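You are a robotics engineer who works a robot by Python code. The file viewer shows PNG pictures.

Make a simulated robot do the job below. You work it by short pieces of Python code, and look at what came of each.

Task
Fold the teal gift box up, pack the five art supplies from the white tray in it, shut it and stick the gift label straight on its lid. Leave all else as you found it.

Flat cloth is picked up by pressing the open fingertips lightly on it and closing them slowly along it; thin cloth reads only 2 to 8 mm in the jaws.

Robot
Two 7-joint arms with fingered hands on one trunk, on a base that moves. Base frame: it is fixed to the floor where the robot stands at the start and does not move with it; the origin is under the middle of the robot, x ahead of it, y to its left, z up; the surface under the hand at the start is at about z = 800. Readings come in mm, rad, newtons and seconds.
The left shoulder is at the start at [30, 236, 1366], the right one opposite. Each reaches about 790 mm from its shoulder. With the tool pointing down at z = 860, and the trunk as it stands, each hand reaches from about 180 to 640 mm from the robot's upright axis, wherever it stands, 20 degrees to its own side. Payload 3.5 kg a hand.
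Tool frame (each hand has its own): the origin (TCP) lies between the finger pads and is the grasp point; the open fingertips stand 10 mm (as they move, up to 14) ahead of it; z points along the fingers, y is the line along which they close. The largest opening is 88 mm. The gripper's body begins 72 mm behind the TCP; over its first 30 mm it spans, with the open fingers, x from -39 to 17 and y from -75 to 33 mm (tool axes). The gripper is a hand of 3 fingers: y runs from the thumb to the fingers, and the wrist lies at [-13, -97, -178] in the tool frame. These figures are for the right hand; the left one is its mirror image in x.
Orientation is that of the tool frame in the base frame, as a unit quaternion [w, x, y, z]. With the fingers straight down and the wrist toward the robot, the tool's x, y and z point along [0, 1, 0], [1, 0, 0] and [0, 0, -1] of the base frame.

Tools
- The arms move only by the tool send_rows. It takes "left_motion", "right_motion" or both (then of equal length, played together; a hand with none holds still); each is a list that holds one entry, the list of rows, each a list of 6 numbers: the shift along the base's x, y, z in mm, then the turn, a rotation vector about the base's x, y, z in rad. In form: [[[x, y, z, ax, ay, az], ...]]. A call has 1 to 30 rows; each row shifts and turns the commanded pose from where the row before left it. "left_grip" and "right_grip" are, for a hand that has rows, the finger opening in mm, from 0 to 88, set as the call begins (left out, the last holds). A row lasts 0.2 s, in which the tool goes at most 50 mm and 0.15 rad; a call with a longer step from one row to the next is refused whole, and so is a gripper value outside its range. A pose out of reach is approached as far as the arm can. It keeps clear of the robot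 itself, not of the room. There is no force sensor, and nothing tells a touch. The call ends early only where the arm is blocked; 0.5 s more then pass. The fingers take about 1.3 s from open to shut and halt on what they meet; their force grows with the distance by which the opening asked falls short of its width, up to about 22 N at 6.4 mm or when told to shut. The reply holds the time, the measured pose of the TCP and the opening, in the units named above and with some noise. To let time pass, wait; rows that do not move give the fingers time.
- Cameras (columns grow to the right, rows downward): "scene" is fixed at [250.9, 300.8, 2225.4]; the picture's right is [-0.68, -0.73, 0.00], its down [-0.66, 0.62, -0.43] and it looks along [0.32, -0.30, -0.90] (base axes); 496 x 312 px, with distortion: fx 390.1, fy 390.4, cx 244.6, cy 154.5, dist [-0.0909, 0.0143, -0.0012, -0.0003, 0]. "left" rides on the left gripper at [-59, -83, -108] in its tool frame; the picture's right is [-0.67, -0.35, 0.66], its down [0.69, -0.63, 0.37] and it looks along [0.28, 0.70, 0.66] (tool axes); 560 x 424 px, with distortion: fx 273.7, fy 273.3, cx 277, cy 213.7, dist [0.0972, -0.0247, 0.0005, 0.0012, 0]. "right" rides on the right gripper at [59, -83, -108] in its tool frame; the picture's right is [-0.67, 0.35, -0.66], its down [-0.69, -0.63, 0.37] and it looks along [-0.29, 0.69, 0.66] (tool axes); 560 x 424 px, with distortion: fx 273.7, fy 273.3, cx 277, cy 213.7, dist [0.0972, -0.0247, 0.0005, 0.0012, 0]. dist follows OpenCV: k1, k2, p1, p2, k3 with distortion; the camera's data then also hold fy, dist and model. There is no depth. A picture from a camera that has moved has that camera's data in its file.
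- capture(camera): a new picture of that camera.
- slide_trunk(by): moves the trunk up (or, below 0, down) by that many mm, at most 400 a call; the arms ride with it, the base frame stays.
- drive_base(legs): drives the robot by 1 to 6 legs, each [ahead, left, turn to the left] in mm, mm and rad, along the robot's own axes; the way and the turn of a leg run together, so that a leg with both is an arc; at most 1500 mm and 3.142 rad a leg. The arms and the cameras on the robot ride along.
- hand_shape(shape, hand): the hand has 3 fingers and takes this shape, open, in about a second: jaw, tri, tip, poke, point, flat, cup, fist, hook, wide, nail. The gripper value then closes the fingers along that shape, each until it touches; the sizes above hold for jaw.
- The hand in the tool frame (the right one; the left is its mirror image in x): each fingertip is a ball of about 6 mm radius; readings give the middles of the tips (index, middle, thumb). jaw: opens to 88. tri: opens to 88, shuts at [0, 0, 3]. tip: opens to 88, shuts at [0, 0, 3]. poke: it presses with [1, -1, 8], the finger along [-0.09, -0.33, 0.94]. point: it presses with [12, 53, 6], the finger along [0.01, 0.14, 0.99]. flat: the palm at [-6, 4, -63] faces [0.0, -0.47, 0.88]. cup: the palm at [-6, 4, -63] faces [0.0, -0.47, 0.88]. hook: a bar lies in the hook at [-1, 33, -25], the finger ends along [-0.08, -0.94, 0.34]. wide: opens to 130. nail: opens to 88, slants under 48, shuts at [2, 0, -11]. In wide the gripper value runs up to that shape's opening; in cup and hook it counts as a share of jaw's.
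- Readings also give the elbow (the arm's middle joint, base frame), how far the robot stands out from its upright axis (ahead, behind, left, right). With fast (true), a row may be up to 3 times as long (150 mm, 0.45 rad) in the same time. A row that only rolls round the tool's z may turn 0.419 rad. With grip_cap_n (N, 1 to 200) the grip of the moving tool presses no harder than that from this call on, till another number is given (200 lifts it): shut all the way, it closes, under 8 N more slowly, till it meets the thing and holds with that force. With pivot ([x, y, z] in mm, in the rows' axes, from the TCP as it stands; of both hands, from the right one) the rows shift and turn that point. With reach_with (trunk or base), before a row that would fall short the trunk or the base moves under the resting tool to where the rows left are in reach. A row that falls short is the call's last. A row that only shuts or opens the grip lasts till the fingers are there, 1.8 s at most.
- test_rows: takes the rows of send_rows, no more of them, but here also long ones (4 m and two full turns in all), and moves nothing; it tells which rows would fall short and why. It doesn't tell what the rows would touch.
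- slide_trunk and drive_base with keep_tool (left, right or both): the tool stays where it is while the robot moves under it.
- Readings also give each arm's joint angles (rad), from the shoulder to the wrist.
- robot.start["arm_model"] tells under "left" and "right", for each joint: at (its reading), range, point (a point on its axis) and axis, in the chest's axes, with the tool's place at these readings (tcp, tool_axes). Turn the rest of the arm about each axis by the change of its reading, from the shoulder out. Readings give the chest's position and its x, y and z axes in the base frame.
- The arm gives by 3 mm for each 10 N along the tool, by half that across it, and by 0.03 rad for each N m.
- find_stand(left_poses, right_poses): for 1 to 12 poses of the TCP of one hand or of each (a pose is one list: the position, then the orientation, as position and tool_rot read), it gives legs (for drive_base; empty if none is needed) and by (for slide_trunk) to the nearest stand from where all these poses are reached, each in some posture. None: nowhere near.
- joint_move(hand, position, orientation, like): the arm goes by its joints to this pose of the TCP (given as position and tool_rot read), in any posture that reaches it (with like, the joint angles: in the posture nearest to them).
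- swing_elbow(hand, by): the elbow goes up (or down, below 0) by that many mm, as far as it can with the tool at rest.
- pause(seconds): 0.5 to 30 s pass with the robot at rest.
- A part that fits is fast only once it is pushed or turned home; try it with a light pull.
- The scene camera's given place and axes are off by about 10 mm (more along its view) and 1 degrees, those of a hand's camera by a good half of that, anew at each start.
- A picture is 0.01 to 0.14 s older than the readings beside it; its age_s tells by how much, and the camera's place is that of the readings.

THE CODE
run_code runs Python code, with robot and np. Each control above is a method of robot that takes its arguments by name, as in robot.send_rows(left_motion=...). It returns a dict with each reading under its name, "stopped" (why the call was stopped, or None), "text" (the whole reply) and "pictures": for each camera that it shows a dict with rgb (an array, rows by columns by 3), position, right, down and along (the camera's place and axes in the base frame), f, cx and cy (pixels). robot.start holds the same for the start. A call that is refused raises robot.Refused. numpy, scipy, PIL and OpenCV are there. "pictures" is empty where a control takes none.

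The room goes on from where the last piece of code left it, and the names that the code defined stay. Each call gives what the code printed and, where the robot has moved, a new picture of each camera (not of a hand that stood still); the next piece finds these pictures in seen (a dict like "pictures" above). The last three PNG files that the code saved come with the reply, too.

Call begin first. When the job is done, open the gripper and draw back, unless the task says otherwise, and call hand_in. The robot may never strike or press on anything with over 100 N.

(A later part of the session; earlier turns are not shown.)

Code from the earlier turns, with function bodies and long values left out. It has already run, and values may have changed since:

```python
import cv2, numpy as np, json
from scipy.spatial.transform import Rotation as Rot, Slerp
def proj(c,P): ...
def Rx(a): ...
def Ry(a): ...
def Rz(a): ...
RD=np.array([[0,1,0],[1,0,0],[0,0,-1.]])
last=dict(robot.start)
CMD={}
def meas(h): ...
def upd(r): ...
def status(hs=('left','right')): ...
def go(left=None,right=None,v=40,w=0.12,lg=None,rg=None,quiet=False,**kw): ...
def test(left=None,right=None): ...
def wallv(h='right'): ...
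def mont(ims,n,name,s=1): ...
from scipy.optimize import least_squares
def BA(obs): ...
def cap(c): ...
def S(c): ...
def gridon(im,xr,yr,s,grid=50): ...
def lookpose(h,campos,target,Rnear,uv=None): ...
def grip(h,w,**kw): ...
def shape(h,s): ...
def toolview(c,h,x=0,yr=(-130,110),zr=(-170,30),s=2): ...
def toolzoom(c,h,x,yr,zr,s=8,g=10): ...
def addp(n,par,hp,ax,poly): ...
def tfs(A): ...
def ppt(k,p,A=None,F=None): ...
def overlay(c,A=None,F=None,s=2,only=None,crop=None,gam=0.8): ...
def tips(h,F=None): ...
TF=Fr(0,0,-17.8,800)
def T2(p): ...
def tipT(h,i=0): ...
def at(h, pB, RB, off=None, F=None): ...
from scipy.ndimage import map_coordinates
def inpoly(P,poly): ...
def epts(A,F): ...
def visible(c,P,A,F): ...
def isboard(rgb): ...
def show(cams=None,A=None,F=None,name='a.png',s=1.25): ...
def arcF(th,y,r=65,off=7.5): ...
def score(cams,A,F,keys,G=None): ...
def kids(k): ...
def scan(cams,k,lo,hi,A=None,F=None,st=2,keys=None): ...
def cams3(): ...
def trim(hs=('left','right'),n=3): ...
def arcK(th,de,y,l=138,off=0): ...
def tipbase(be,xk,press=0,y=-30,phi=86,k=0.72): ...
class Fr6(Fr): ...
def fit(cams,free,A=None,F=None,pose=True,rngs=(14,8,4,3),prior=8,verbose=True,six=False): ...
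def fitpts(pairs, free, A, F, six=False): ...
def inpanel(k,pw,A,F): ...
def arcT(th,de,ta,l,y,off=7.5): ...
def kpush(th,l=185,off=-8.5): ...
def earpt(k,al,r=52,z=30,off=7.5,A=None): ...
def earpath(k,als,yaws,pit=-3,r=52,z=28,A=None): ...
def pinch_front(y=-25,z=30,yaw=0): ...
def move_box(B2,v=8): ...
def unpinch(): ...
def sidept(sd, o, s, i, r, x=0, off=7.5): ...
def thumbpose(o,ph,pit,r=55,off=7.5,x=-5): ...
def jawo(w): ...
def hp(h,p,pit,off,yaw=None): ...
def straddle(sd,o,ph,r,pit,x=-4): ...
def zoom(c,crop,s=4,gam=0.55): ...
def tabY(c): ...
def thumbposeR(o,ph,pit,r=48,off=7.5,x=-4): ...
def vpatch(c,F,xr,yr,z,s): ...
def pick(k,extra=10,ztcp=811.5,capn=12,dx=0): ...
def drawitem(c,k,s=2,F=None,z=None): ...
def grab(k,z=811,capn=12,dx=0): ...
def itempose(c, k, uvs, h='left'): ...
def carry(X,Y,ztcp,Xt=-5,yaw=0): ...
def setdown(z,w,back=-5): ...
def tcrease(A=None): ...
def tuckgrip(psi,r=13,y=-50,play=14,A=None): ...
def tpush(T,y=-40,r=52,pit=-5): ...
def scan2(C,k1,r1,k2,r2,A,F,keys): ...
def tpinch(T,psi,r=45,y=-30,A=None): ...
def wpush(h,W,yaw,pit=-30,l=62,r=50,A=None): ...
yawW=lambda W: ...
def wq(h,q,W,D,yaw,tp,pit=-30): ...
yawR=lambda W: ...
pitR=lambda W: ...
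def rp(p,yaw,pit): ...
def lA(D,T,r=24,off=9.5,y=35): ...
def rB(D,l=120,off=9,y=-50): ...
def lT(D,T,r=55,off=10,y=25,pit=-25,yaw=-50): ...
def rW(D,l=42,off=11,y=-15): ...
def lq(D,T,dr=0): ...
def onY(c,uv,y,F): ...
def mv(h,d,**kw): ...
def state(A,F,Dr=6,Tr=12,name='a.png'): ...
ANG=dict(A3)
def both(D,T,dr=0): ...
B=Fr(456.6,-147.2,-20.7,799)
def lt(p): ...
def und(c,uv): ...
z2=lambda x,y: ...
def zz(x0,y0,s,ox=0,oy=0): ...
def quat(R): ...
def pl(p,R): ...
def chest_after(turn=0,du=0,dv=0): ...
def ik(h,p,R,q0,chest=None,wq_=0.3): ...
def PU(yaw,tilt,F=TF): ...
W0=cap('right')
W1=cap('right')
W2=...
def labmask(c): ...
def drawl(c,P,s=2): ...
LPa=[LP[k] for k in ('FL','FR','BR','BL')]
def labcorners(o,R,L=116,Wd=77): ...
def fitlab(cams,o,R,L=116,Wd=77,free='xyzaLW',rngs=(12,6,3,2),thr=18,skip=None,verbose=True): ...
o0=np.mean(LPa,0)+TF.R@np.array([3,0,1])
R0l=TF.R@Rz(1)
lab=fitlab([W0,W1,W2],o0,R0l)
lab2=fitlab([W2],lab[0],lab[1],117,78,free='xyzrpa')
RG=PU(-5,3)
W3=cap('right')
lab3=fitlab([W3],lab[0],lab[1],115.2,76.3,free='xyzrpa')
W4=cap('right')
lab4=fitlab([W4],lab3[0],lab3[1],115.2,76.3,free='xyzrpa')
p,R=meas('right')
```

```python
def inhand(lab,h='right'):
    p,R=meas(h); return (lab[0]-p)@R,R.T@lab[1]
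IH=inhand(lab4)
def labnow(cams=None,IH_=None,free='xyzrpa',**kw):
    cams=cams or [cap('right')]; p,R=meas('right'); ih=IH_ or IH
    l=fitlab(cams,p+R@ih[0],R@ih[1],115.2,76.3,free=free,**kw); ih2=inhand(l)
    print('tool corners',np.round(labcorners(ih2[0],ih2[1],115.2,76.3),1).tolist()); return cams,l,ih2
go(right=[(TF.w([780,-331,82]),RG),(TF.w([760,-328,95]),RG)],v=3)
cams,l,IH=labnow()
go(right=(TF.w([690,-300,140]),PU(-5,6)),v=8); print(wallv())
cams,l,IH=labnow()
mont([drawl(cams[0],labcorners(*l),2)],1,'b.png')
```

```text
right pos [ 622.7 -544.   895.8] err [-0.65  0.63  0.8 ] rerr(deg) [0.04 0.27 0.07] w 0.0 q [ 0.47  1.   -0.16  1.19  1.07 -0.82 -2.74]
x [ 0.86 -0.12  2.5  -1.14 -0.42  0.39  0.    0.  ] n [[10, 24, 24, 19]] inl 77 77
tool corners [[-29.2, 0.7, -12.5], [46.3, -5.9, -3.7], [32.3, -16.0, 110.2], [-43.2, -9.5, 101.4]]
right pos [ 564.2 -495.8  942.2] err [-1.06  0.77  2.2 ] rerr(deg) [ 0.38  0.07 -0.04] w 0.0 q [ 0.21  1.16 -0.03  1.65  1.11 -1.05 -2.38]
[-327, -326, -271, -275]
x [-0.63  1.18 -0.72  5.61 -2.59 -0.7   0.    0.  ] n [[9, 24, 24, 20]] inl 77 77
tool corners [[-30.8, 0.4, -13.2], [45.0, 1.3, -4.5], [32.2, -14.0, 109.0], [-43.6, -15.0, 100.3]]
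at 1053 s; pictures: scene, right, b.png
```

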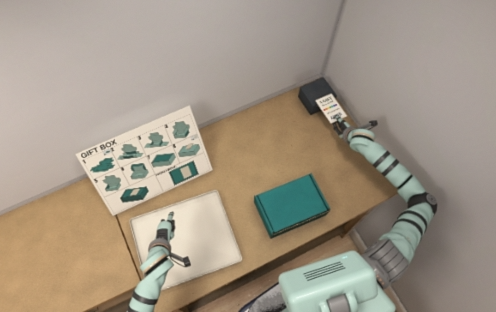

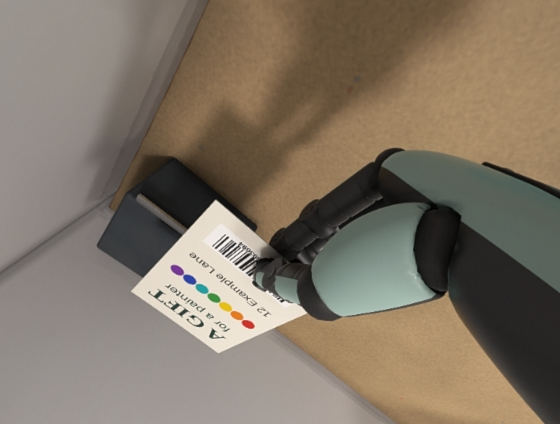

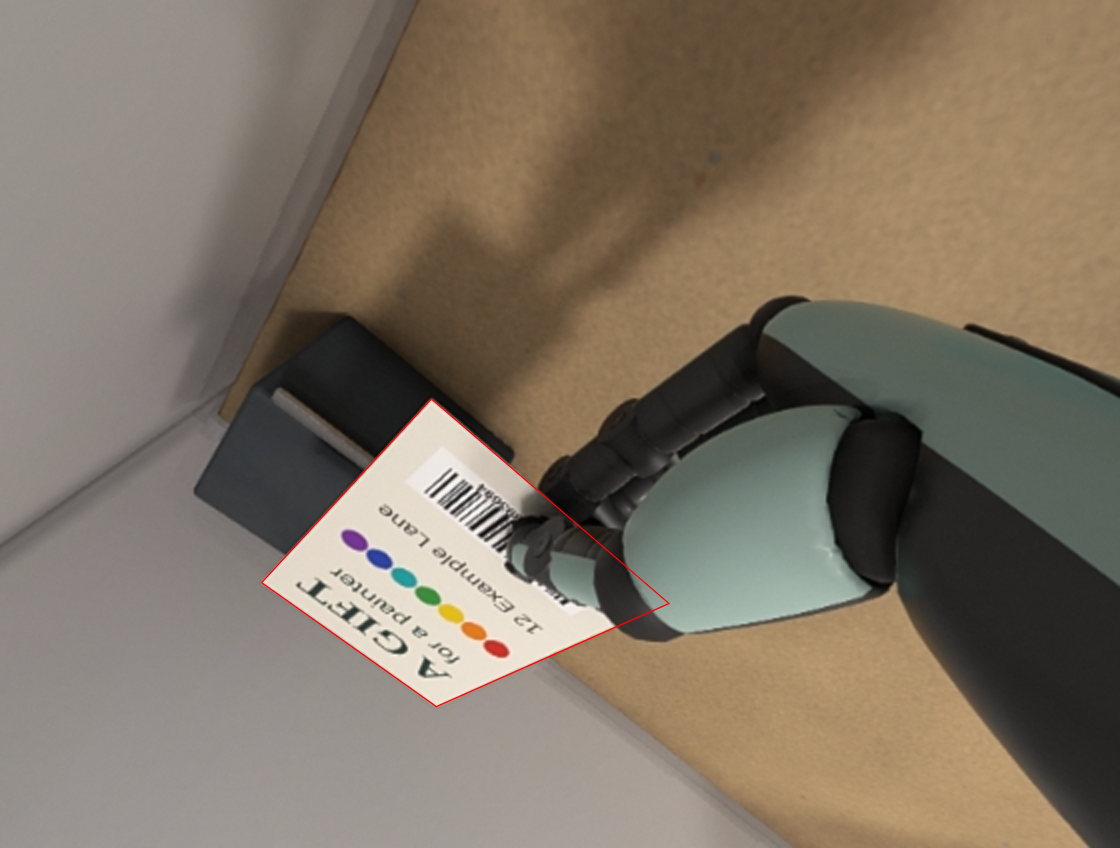

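```python
P3=(TF.w([580,-170,215]),PU(-3,15))
t=test(right=P3)['text']; print(t[:100])
go(right=P3,v=10,w=0.05); print(wallv(),np.round(TF.l(last['right_elbow'])))
r=upd(robot.drive_base(legs=[[-48,7,0],[0,0,-0.35]],keep_tool='right')); print(r['text'][-250:],TF.l([r['robot x, y, heading'][0],r['robot x, y, heading'][1],800]))
trim(); status(); print(wallv(),TF.l(CMD['left'][0]))
cams,l,IH=labnow()
mont([drawl(cams[0],labcorners(*l),2)],1,'b.png')
```

```text
every row is in reach
right fingertips at the last pose, as now bent (base frame): [[501.0, -342.0, 
right pos [ 500.  -337.7 1014.7] err [-0.27  1.47 -0.3 ] rerr(deg) [ 0.34 -0.    0.43] w 0.0 q [ 0.17  1.41  0.    2.29  1.4  -1.57 -1.7 ]
[-352, -299, -148, -150] [ 231. -353.  319.]
 left (down, up): [-245.0, 209.0]
robot x, y, heading: [65.8, 154.1, -0.524]
stands out: [634.0, 248.0, 562.0, 490.0]
chest position: [73.8, 147.8, 1168.0]
chest axes: [[0.8584, -0.4989, -0.1196], [0.5025, 0.8646, -0.0002], [0.1035, -0.0599, 0.9928]] [ 15.54 166.84   0.  ]
left pos [605.   73.4 998.6] err [0. 0. 0.] rerr(deg) [ 0.  0. -0.] w 0.3 q [ 0.68  1.13 -0.43  2.15  1.28 -1.24  0.86]
right pos [ 497.1 -338.6 1015.4] err [-0.  0.  0.] rerr(deg) [0. 0. 0.] w 0.0 q [ 0.95  0.84 -0.56  1.81  1.32 -1.75 -1.93]
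[-297, -262, -148, -150] [553.6  254.83 198.6 ]
x [ 1.31 -2.99  1.35 -2.94  0.02 -0.77  0.    0.  ] n [[10, 24, 24, 20]] inl 78 78
tool corners [[-29.3, 0.3, -10.6], [46.6, -2.5, -3.5], [35.4, -17.8, 110.1], [-40.6, -15.0, 103.0]]
at 1061 s; pictures: scene, right, left, b.png
```

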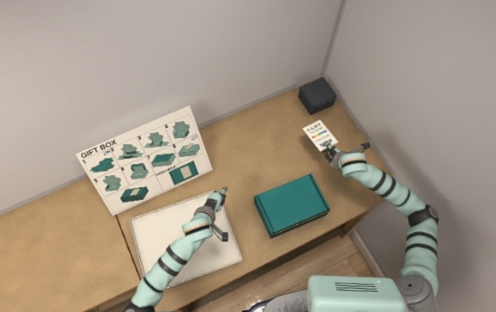

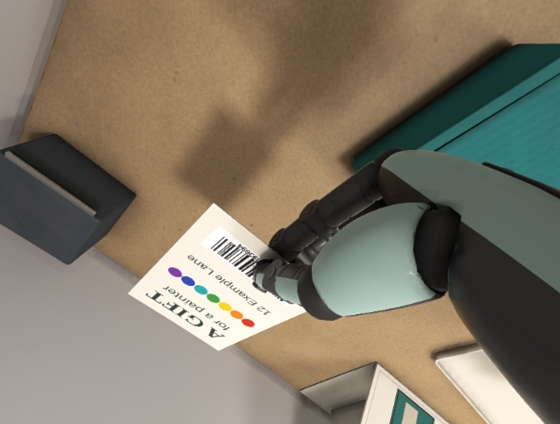

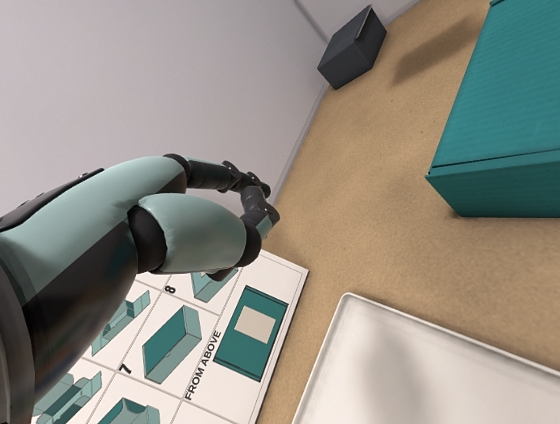

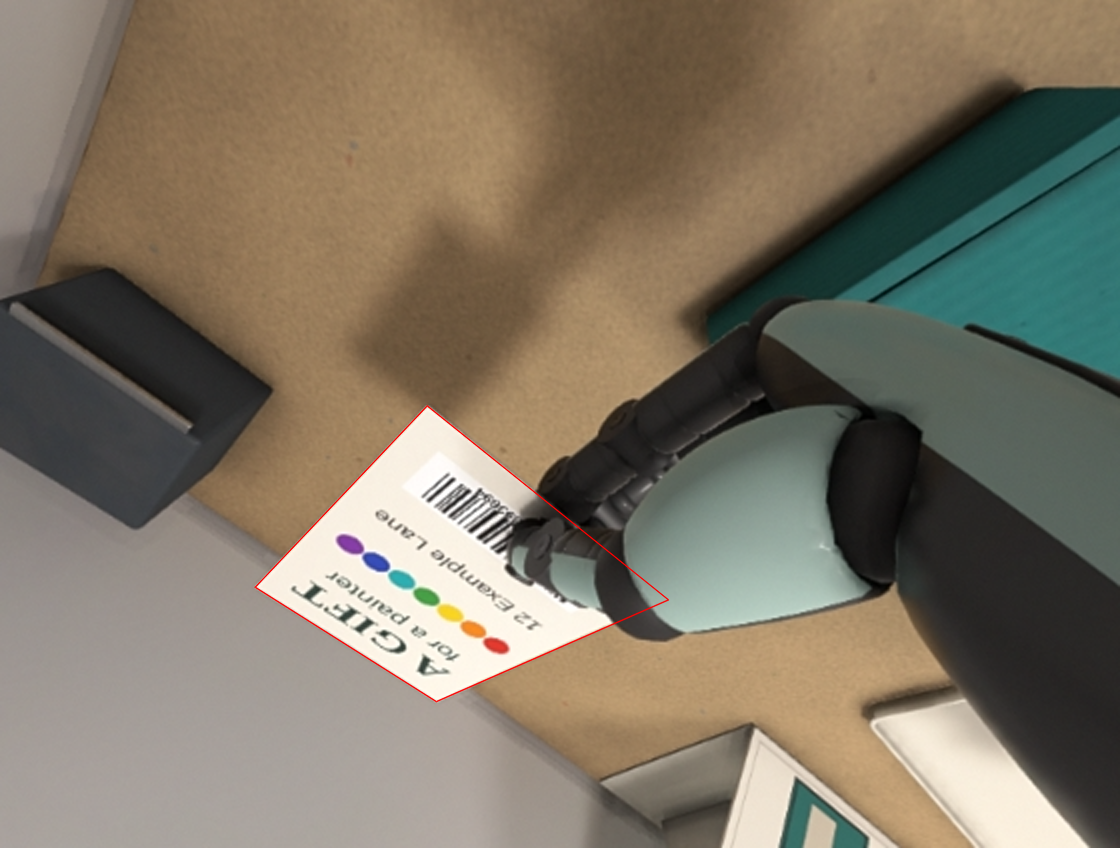

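```python
def labpose(h,tilt=21,X=57.6,Y=-20,yaw=0,roll=0,ih=None,F=None):
    F=F or B; ih=ih or IH; Rl=F.R@Rz(yaw)@Ry(tilt)@Rx(roll); o=F.w([X,Y,78.5+h])-Rl@np.array([57.6,0,0]); R=Rl@ih[1].T
    return o-R@ih[0],R
P4=labpose(45); mid=(TF.w([520,-90,205]),Rot.from_matrix([CMD['right'][1],P4[1]]).mean().as_matrix())
print(B.l(P4[0]),np.round(B.R.T@P4[1],2)); t=test(right=[mid,P4,labpose(0),(labpose(0)[0]+B.R@np.array([-60,0,5]),P4[1])])['text']; print(t[:300])
shape('left','jaw'); grip('left',88); grip('left',30)
RP=B.R@Rz(-83)@RD
PL=(B.w([45,130,150]),RP); t2=test(left=[PL,(B.w([45,-20,130]),RP),(B.w([45,-20,85]),RP)])['text']; print(t2[:300])
if 'every row' in t and 'every row' in t2:
    go(right=[mid,P4],v=10,w=0.05); print(wallv(),np.round(TF.l(last['right_elbow'])))
    go(left=PL,v=20,w=0.1)
C=cams3(); ANG.update(K=89.5,D=92.5,T=88,WL=93,WR=93); show(C,ANG,B)
```

```text
[-43.44 -12.01 160.34] [[-0.1  -0.48  0.87]
 [-0.99  0.04 -0.09]
 [ 0.01 -0.88 -0.48]]
every row is in reach
right fingertips at the last pose, as now bent (base frame): [[355.0, -127.0, 916.0], [360.0, -115.0, 915.0], [360.0, -125.0, 923.0]]
left jaw None 80.2 [[-5.0, 48.9, 2.0], [9.0, 46.6, 5.2], [-1.2, -45.4, 3.0]]
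left w 85.6 [[-5.0, 48.9, 2.0], [8.1, 50.2, 3.2], [-0.4, -50.3, 0.7]]
left w 29.5 [[-5.1, 20.3, 2.8], [8.7, 20.9, 3.2], [0.0, -20.9, 2.6]]
every row is in reach
left fingertips at the last pose, as now bent (base frame): [[481.0, -200.0, 881.0], [495.0, -204.0, 881.0], [496.0, -162.0, 881.0]]
right pos [ 410.9 -144.4  960.2] err [-0.82 -1.32  0.86] rerr(deg) [ 0.05 -0.12  0.09] w 0.0 q [ 1.14  0.7  -1.01  2.21  1.68 -2.26 -0.87]
[-251, -165, 21, 17] [ 253. -253.  271.]
left pos [543.6 -42.  949.3] err [-1.05 -0.5   0.3 ] rerr(deg) [-0.34  0.04 -0.08] w 29.9 q [ 1.07  0.76 -0.76  1.68  1.83 -1.43  0.07]
at 1073 s; pictures: scene, right, left, a.png
```

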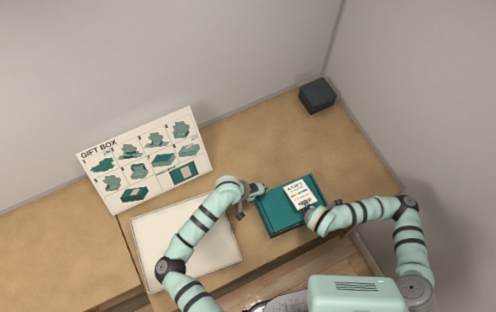

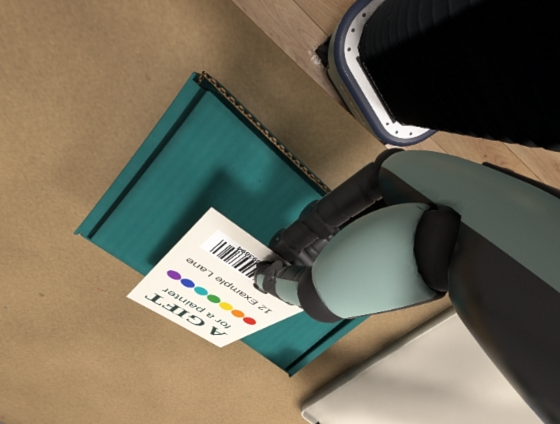

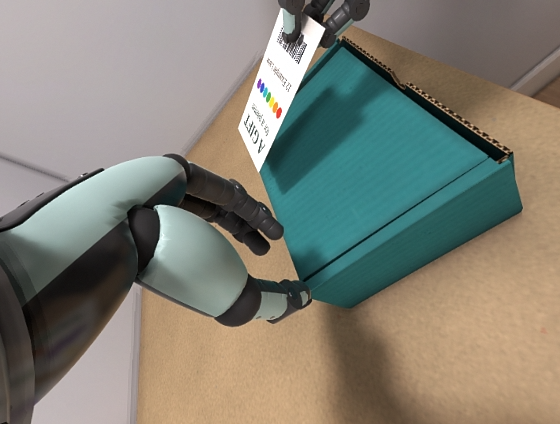

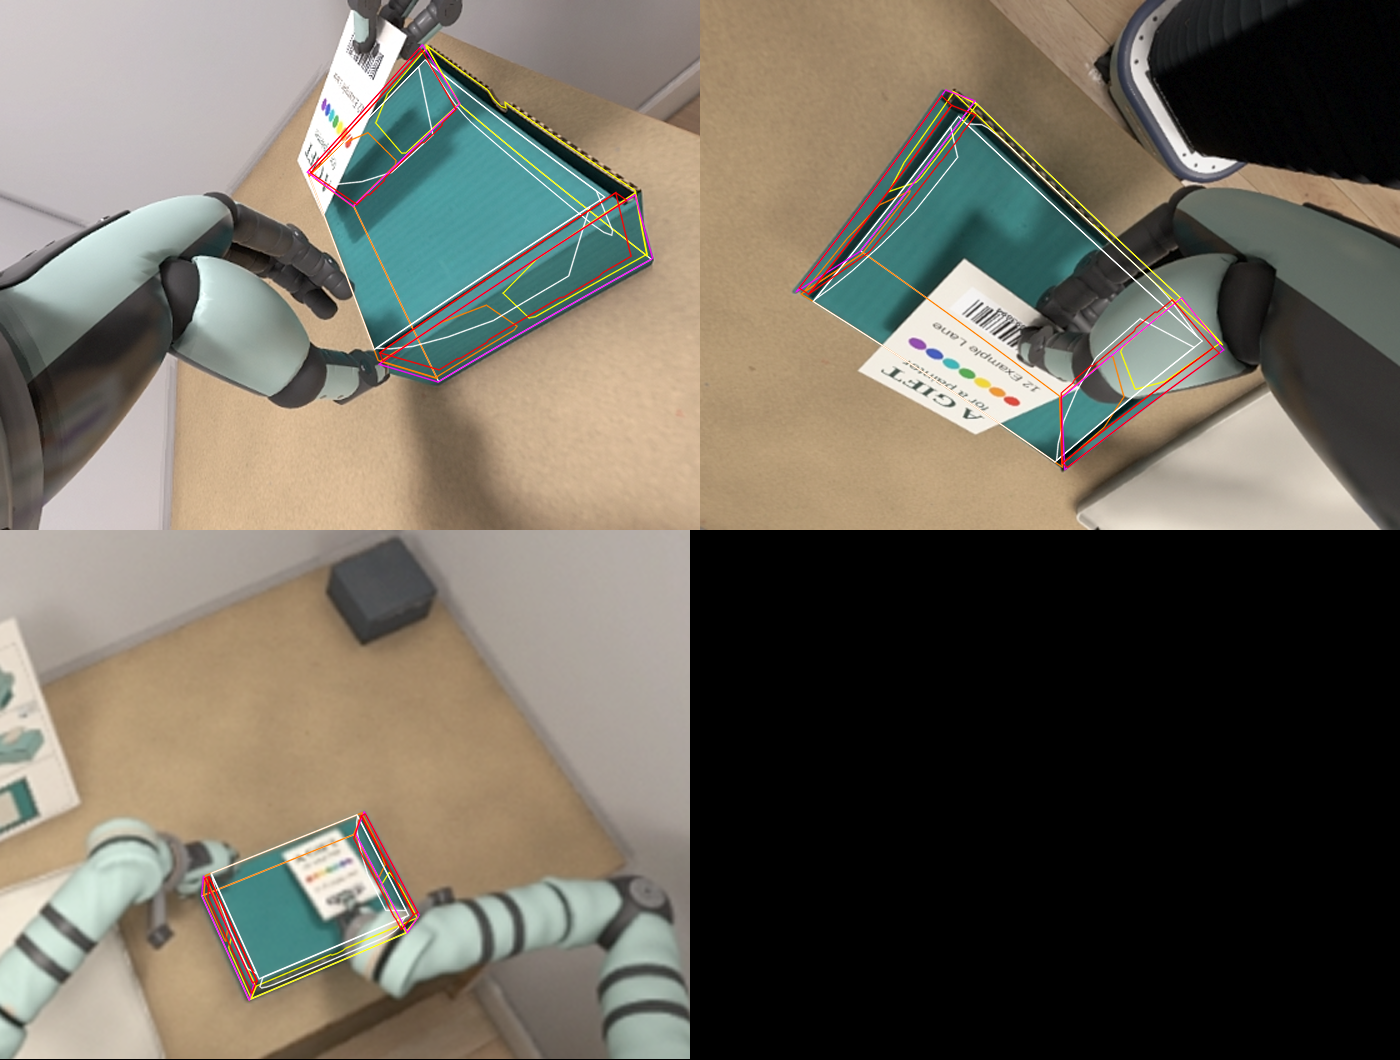

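```python
go(right=labpose(12),v=5,w=0.05); robot.pause(seconds=0.5)
def boxedges(c,F,z=79.3):
    g=c['rgb'].astype(np.float32); s=cv2.GaussianBlur((g[...,0]-g[...,1])/(g[...,0]+g[...,1]+10),(0,0),0.6); out={}
    for nm,p0,d,n,ts in (('back',[78.5,0,z],[0,1,0],[1,0,0],np.arange(-100,101,4)),('right',[0,-117.5,z],[1,0,0],[0,-1,0],np.arange(-66,67,4)),('left',[0,117.5,z],[1,0,0],[0,1,0],np.arange(-66,67,4))):
        ss=np.arange(-9,9.01,0.2); pts=[]
        for t in ts:
            P=F.w(np.array(p0)+t*np.array(d)+ss[:,None]*np.array(n)); uv=proj(c,P)
            if np.isnan(uv).any() or uv.min()<2 or uv[:,0].max()>557 or uv[:,1].max()>421: continue
            v=map_coordinates(s,[uv[:,1],uv[:,0]],order=1); lum=map_coordinates(g[...,0],[uv[:,1],uv[:,0]],order=1)
            if v[-5:].mean()>0.06 and v[:25].min()<-0.25:
                dl=np.gradient(cv2.GaussianBlur(lum[None],(0,0),1.5)[0]); pts.append((t,ss[dl.argmax()]))
        if len(pts)>5:
            a=np.array(pts); r=least_squares(lambda x:a[:,1]-x[0]-x[1]*a[:,0],[0,0],loss='cauchy',f_scale=0.3).x
            sg={'back':-1,'right':1,'left':-1}[nm]; out[nm]=(round(r[0],1),round(sg*np.degrees(np.arctan(r[1])),2),len(a),int(np.ptp(a[:,0])))
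    return out
def labrep(l,F):
    Cn=F.l(labcorners(*l)); e=Rot.from_matrix(F.R.T@l[1]).as_euler('ZYX',degrees=True); print('label in B',np.round(Cn,1).tolist(),'ypr',np.round(e,2)); return Cn,e
C=cams3()
for c in C[:2]: print(c['name'],boxedges(c,B))
cams,l,IH=labnow([C[1]]); labrep(l,B)
l2=fitlab([C[0]],l[0],l[1],115.2,76.3,free='xyzrpa'); labrep(l2,B)
mont([drawl(C[0],labcorners(*l2),2)[:600,300:1100],drawl(C[1],labcorners(*l),2)[100:800,100:900]],2,'b.png')
```

```text
right pos [ 411.9 -144.1  925.9] err [ 0.18 -1.02 -0.44] rerr(deg) [ 0.1  -0.21  0.14] w 0.0 q [ 1.04  0.66 -1.02  2.19  1.54 -2.23 -0.94]
left {'back': (np.float64(-2.6), np.float64(-0.18), 38, 196)}
right {'back': (np.float64(-2.9), np.float64(-0.22), 51, 200), 'right': (np.float64(-2.1), np.float64(0.14), 34, 132), 'left': (np.float64(-2.0), np.float64(0.28), 34, 132)}
x [-1.2   2.56  0.37 -1.87  0.77  0.53  0.    0.  ] n [[10, 24, 24, 19]] inl 77 77
tool corners [[-30.5, 1.5, -13.0], [45.3, -3.8, -5.5], [33.0, -17.6, 108.2], [-42.7, -12.2, 100.7]]
label in B [[-52.0, 18.7, 131.5], [-50.3, -57.6, 133.3], [56.8, -56.2, 90.9], [55.1, 20.1, 89.0]] ypr [ 0.76 21.61 -1.49]
x [-0.74 -0.28 -1.27 -0.56 -0.03 -0.29  0.    0.  ] n [[7, 23, 24, 24]] inl 78 78
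label in B [[-52.6, 18.4, 129.8], [-50.9, -57.8, 132.4], [56.2, -57.0, 90.1], [54.5, 19.3, 87.4]] ypr [ 0.45 21.58 -2.17]
at 1075 s; pictures: scene, right, b.png
```

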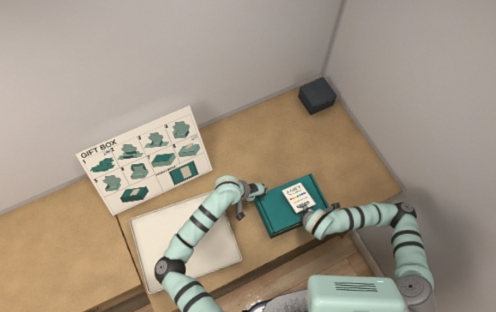

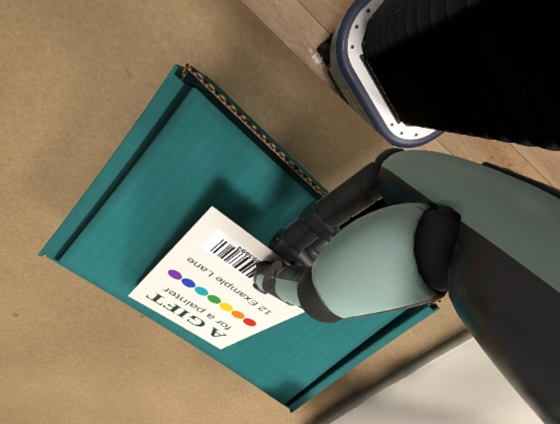

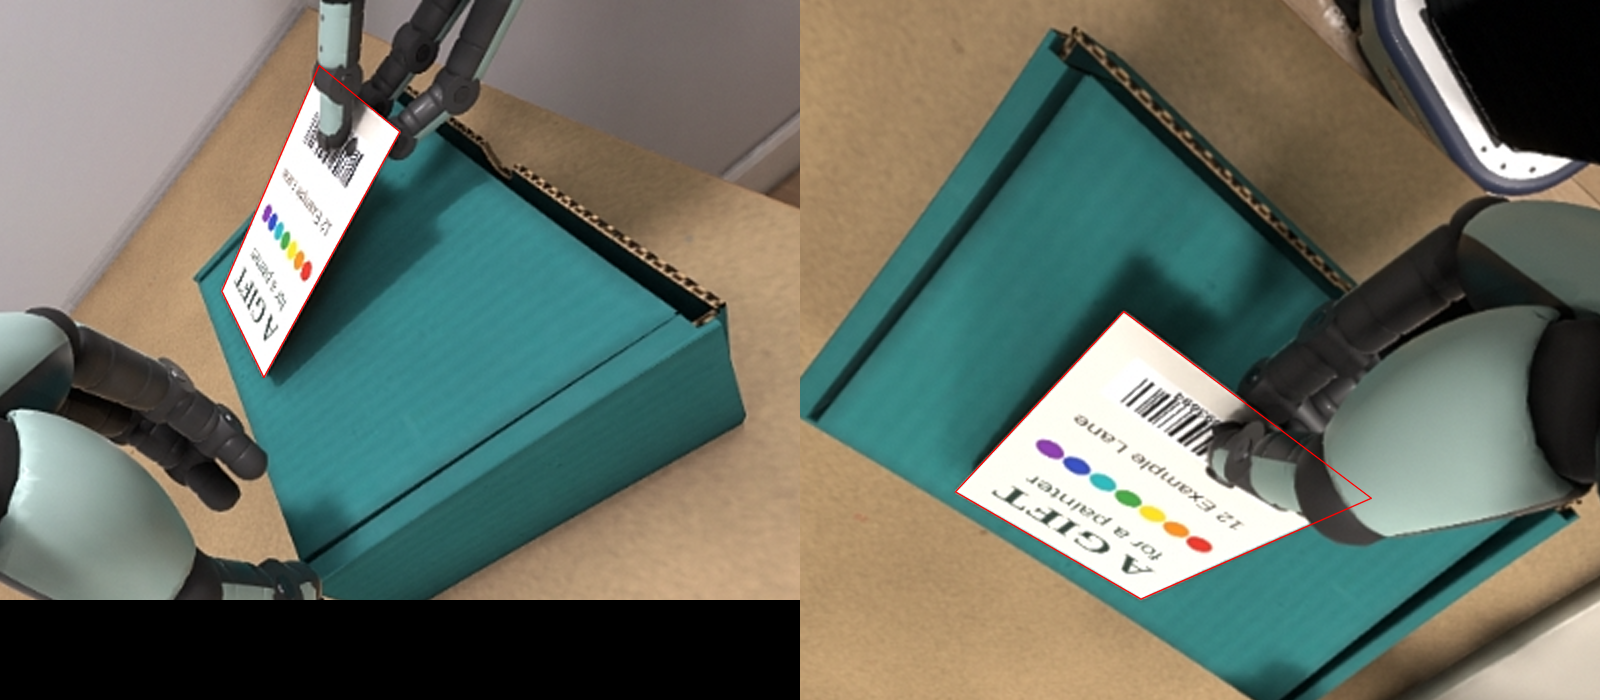

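```python
def avglab(l1,l2): return ((l1[0]+l2[0])/2,Rot.from_matrix([l1[1],l2[1]]).mean().as_matrix(),115.2,76.3)
def meas_lab():
    C=[cap('left'),cap('right')]; p,R=meas('right')
    l=fitlab([C[1]],p+R@IH[0],R@IH[1],115.2,76.3,free='xyzrpa',verbose=False); l2=fitlab([C[0]],l[0],l[1],115.2,76.3,free='xyzrpa',verbose=False)
    la=avglab(l,l2); Cn,e=labrep(la,B); return C,la,Cn,e
C,la,Cn,e=meas_lab()
ihc=((la[0]-CMD['right'][0])@CMD['right'][1],CMD['right'][1].T@la[1])  # relative to the commanded pose
for h in (5,1,-1.5,-3.5):
    go(right=labpose(h,X=58,ih=ihc),v=2,w=0.03,quiet=True); robot.pause(seconds=0.5)
    C,la,Cn,e=meas_lab()
    if e[1]<19.6: break
print(h)
mont([drawl(C[0],labcorners(*la),2)[:600,300:1100],drawl(C[1],labcorners(*la),2)[100:800,100:900]],2,'b.png')
```

```text
label in B [[-52.3, 18.5, 130.6], [-50.6, -57.7, 132.8], [56.5, -56.6, 90.4], [54.8, 19.6, 88.1]] ypr [ 0.59 21.62 -1.82]
label in B [[-49.4, 18.5, 124.9], [-49.6, -57.8, 125.2], [57.7, -58.3, 83.4], [57.9, 18.0, 83.0]] ypr [-0.24 21.3  -0.3 ]
label in B [[-48.5, 17.9, 121.7], [-48.7, -58.4, 122.0], [58.7, -58.8, 80.3], [58.9, 17.5, 80.0]] ypr [-0.23 21.22 -0.27]
label in B [[-49.1, 17.4, 118.8], [-49.2, -58.9, 119.2], [58.1, -59.3, 77.4], [58.3, 17.0, 77.0]] ypr [-0.21 21.26 -0.3 ]
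label in B [[-49.7, 18.7, 117.5], [-49.8, -57.6, 117.7], [58.1, -57.8, 77.4], [58.2, 18.5, 77.1]] ypr [-0.13 20.5  -0.17]
-3.5
at 1080 s; pictures: scene, right, b.png
```

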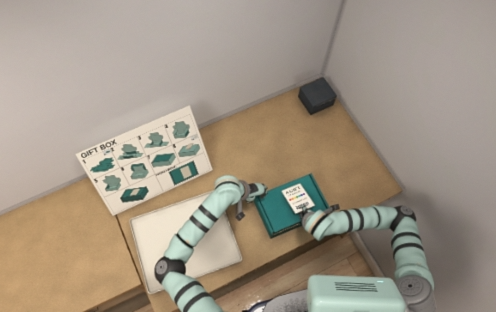

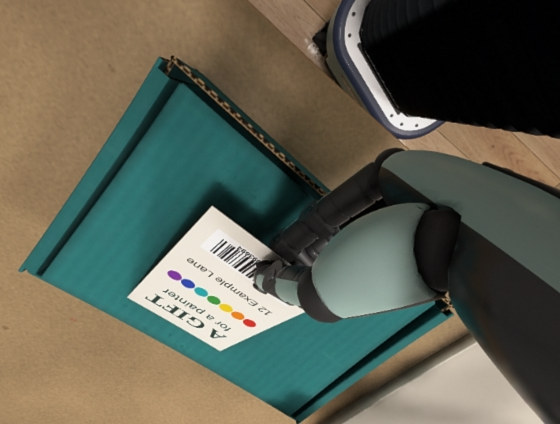

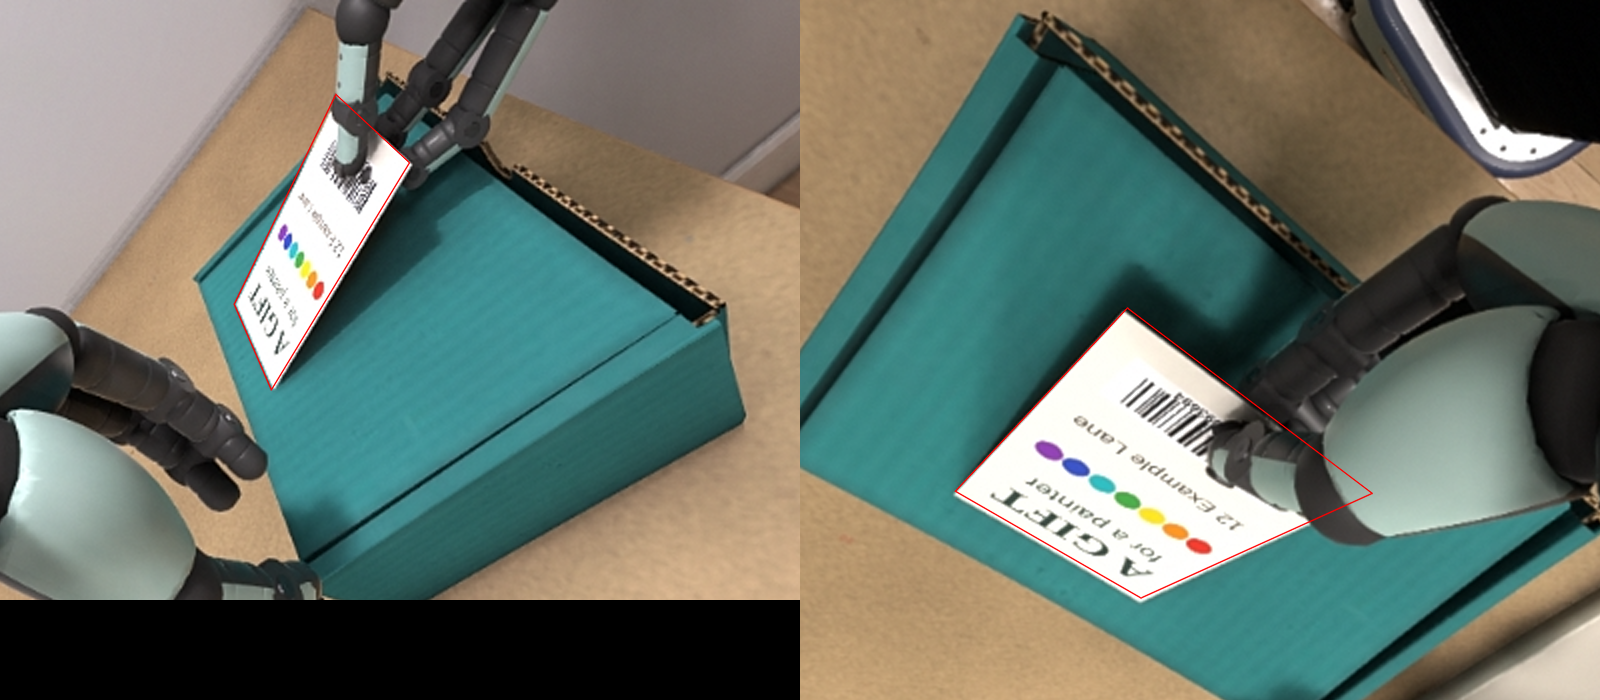

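```python
go(left=[(B.w([52.5,40,135]),RP),(B.w([52.5,-20,120]),RP),(B.w([52.5,-20,97]),RP)],v=12)
print(tips('left',B))
C=cams3()
mont([drawl(C[0],labcorners(*la),2)[100:800,200:1100],drawl(C[1],labcorners(*la),2)[200:848,100:900]],2,'b.png')
```

```text
left pos [ 497.5 -186.   895.4] err [-1.14 -1.53 -0.6 ] rerr(deg) [-0.33  0.15  0.15] w 29.9 q [ 1.22  0.31 -0.89  1.22  1.59 -1.27  0.01]
[[ 48.93 -43.4   93.64]
 [ 63.21 -41.51  93.32]
 [ 49.37  -1.12  93.67]]
at 1084 s; pictures: scene, left, b.png
```

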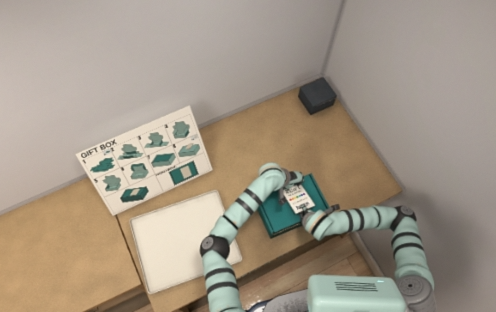

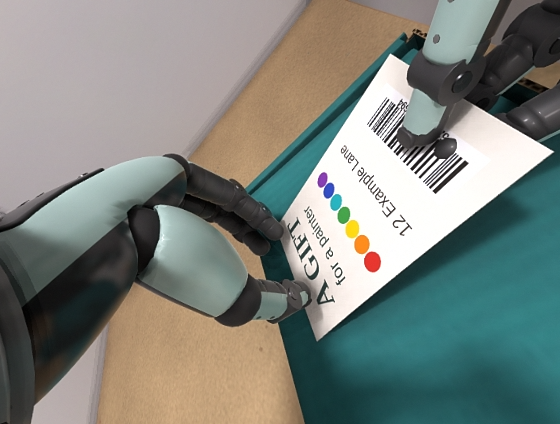

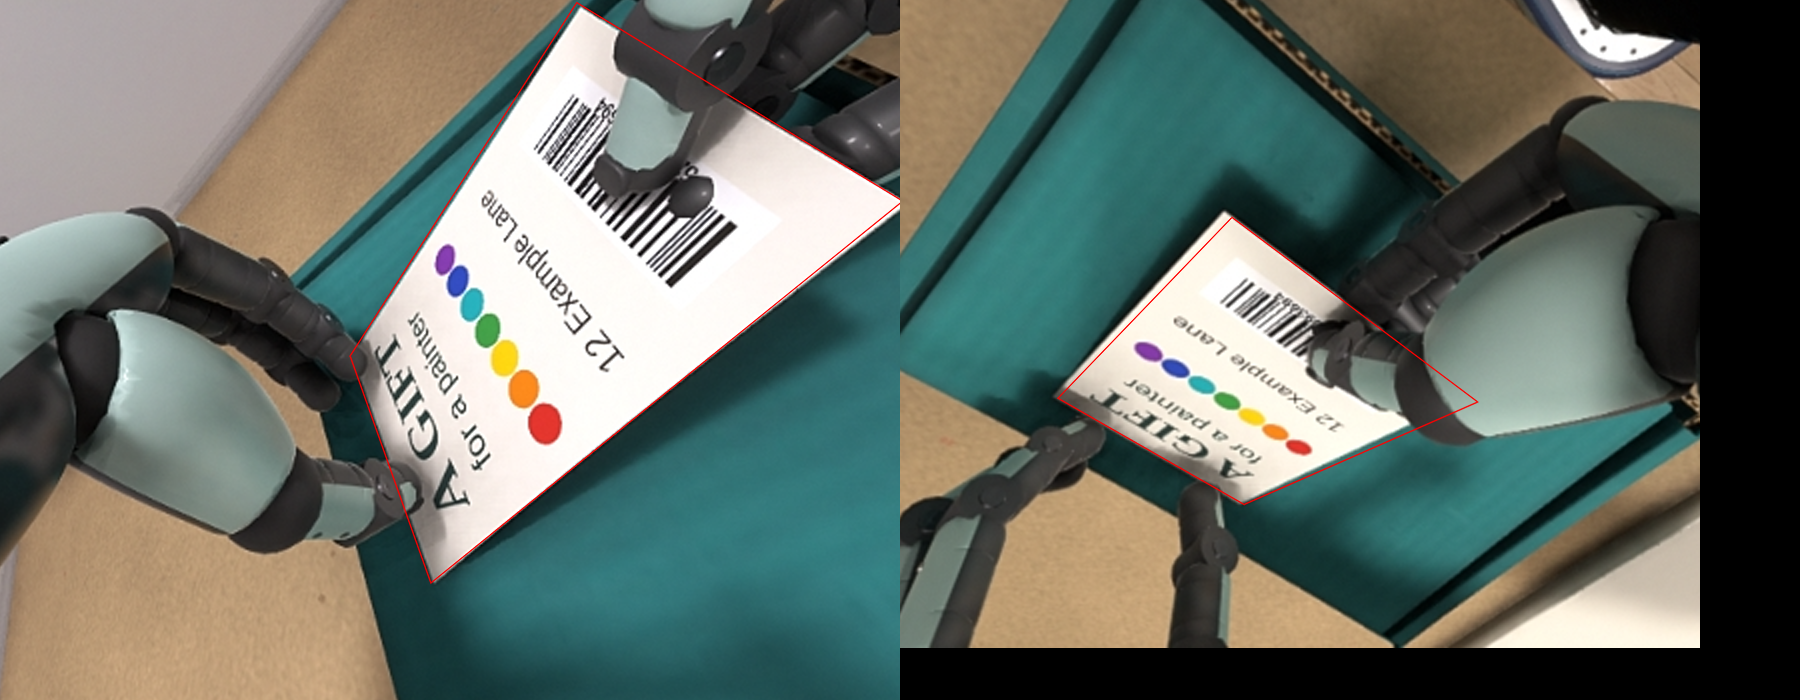

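```python
go(left=(B.w([52,-18.5,90]),RP),v=2); print(tips('left',B))
go(left=(B.w([52,-18.5,86]),RP),v=1.5); print(tips('left',B))
robot.pause(seconds=0.5)
C,la,Cn,e=meas_lab()
mont([drawl(C[0],labcorners(*la),2)[100:800,200:1100],drawl(C[1],labcorners(*la),2)[200:848,100:900]],2,'b.png')
```

```text
left pos [ 498.7 -183.2  890.5] err [-0.   -0.31  1.5 ] rerr(deg) [-0.23  0.03  0.15] w 30.0 q [ 1.21  0.31 -0.89  1.21  1.59 -1.27 -0.  ]
[[ 49.07 -40.35  88.68]
 [ 63.34 -38.46  88.39]
 [ 48.96   2.27  88.92]]
left pos [ 498.3 -184.4  891.9] err [-0.4  -1.51  6.9 ] rerr(deg) [ 0.11 -0.01  0.03] w 31.2 q [ 1.22  0.3  -0.9   1.2   1.59 -1.27 -0.01]
[[ 49.07 -41.59  89.96]
 [ 63.35 -39.73  89.66]
 [ 49.05   1.02  90.44]]
label in B [[-61.4, 17.4, 123.0], [-60.9, -58.9, 123.2], [44.8, -58.2, 77.4], [44.3, 18.1, 77.3]] ypr [ 0.38 23.4  -0.1 ]
at 1086 s; pictures: scene, left, b.png
```

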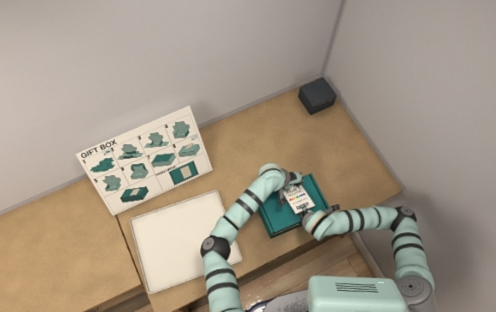

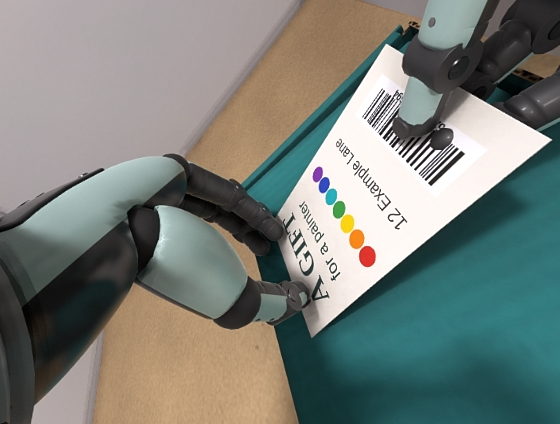

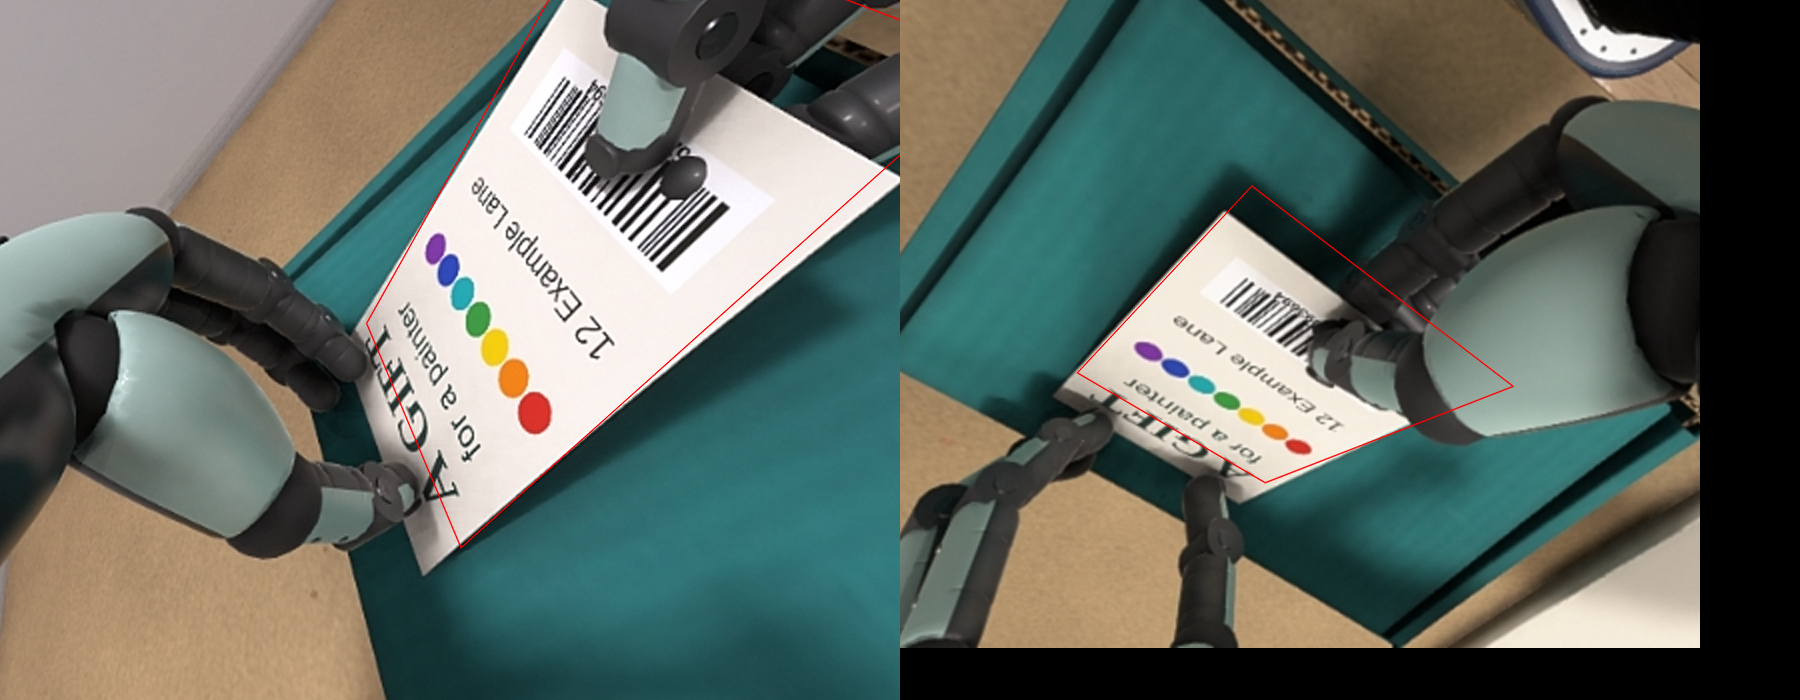

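```python
grip('right',10,grip_cap_n=200)
C1=[cap('left'),cap('right')]
mv('right',[-30,0,1],v=2)
robot.pause(seconds=0.5); status(['left'])
C=cams3()
mont([C1[0]['rgb'],C1[1]['rgb']],2,'b.png')
```

```text
right w 11.6 [[4.5, 11.2, 3.2], [-9.1, 10.8, 3.0], [0.0, -10.8, 2.5]]
right pos [ 384.6 -134.4  913.4] err [-0.86 -0.74  1.15] rerr(deg) [-0.02  0.19  0.11] w 11.9 q [ 0.98  0.67 -1.05  2.27  1.49 -2.24 -0.85]
left pos [ 497.6 -184.5  887.4] err [-1.1  -1.61  2.4 ] rerr(deg) [-0.23  0.03  0.03] w 29.8 q [ 1.21  0.3  -0.9   1.2   1.58 -1.26 -0.02]
at 1093 s; pictures: scene, right, b.png
```

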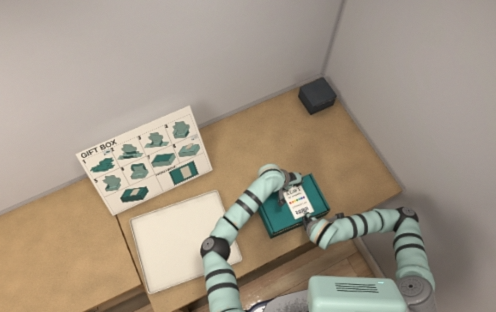

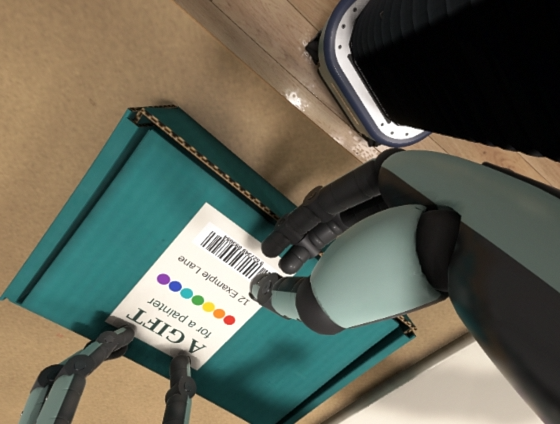

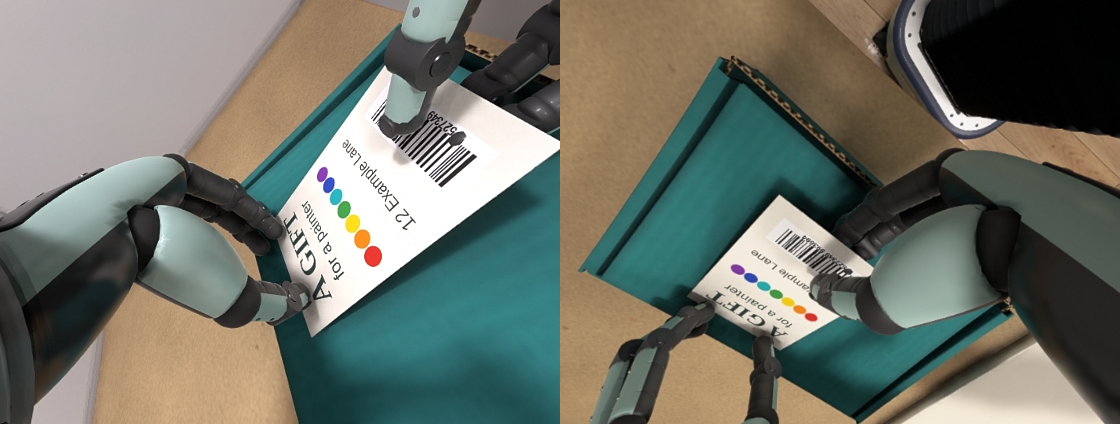

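```python
p,R=CMD['right']
go(right=[(p+B.R@np.array([-15,-10,25]),R),(B.w([-70,-130,170]),R)],v=12); print(wallv())
def flatlab(cams,l0=None,**kw):
    o,R=(l0[0],l0[1]) if l0 else (B.w([0.5,-20,75.5]),B.R@Ry(-1.3))
    out=[]
    for c in cams:
        l=fitlab([c],o,R,115.2,76.3,free='xyza',rngs=(6,3,2),**kw); labrep(l,B); print('  box',boxedges(c,B,77.5)); out.append(l)
    return out
C=cams3(); ls=flatlab(C[:2])
mont([drawl(C[0],labcorners(*ls[0]),1.5),drawl(C[1],labcorners(*ls[1]),1.5)],2,'b.png')
```

```text
right pos [ 343.9 -244.8  970.5] err [-1.27 -0.74  1.5 ] rerr(deg) [ 0.03 -0.01  0.26] w 11.9 q [ 0.84  1.06 -0.7   2.39  1.66 -2.08 -1.2 ]
[-339, -269, -99, -102]
x [-3.16  2.03 -0.81  0.    0.   -0.27  0.    0.  ] n [[21, 22, 0, 22]] inl 61 65
label in B [[-60.6, 19.2, 73.4], [-60.9, -57.1, 73.4], [54.2, -57.6, 76.0], [54.6, 18.7, 76.0]] ypr [-0.27 -1.3   0.01]
  box {'back': (np.float64(-3.3), np.float64(-0.26), 10, 36), 'right': (np.float64(-4.4), np.float64(0.31), 34, 132)}
x [-10.49   1.89   2.71   0.     0.     1.21   0.     0.  ] n [[0, 7, 14, 18]] inl 28 39
label in B [[-68.4, 15.0, 76.9], [-66.8, -61.3, 76.9], [48.4, -58.9, 79.5], [46.8, 17.4, 79.5]] ypr [ 1.21 -1.3  -0.03]
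  box {'back': (np.float64(1.8), np.float64(-0.19), 31, 200), 'left': (np.float64(0.3), np.float64(0.16), 28, 132)}
at 1096 s; pictures: scene, right, b.png
```

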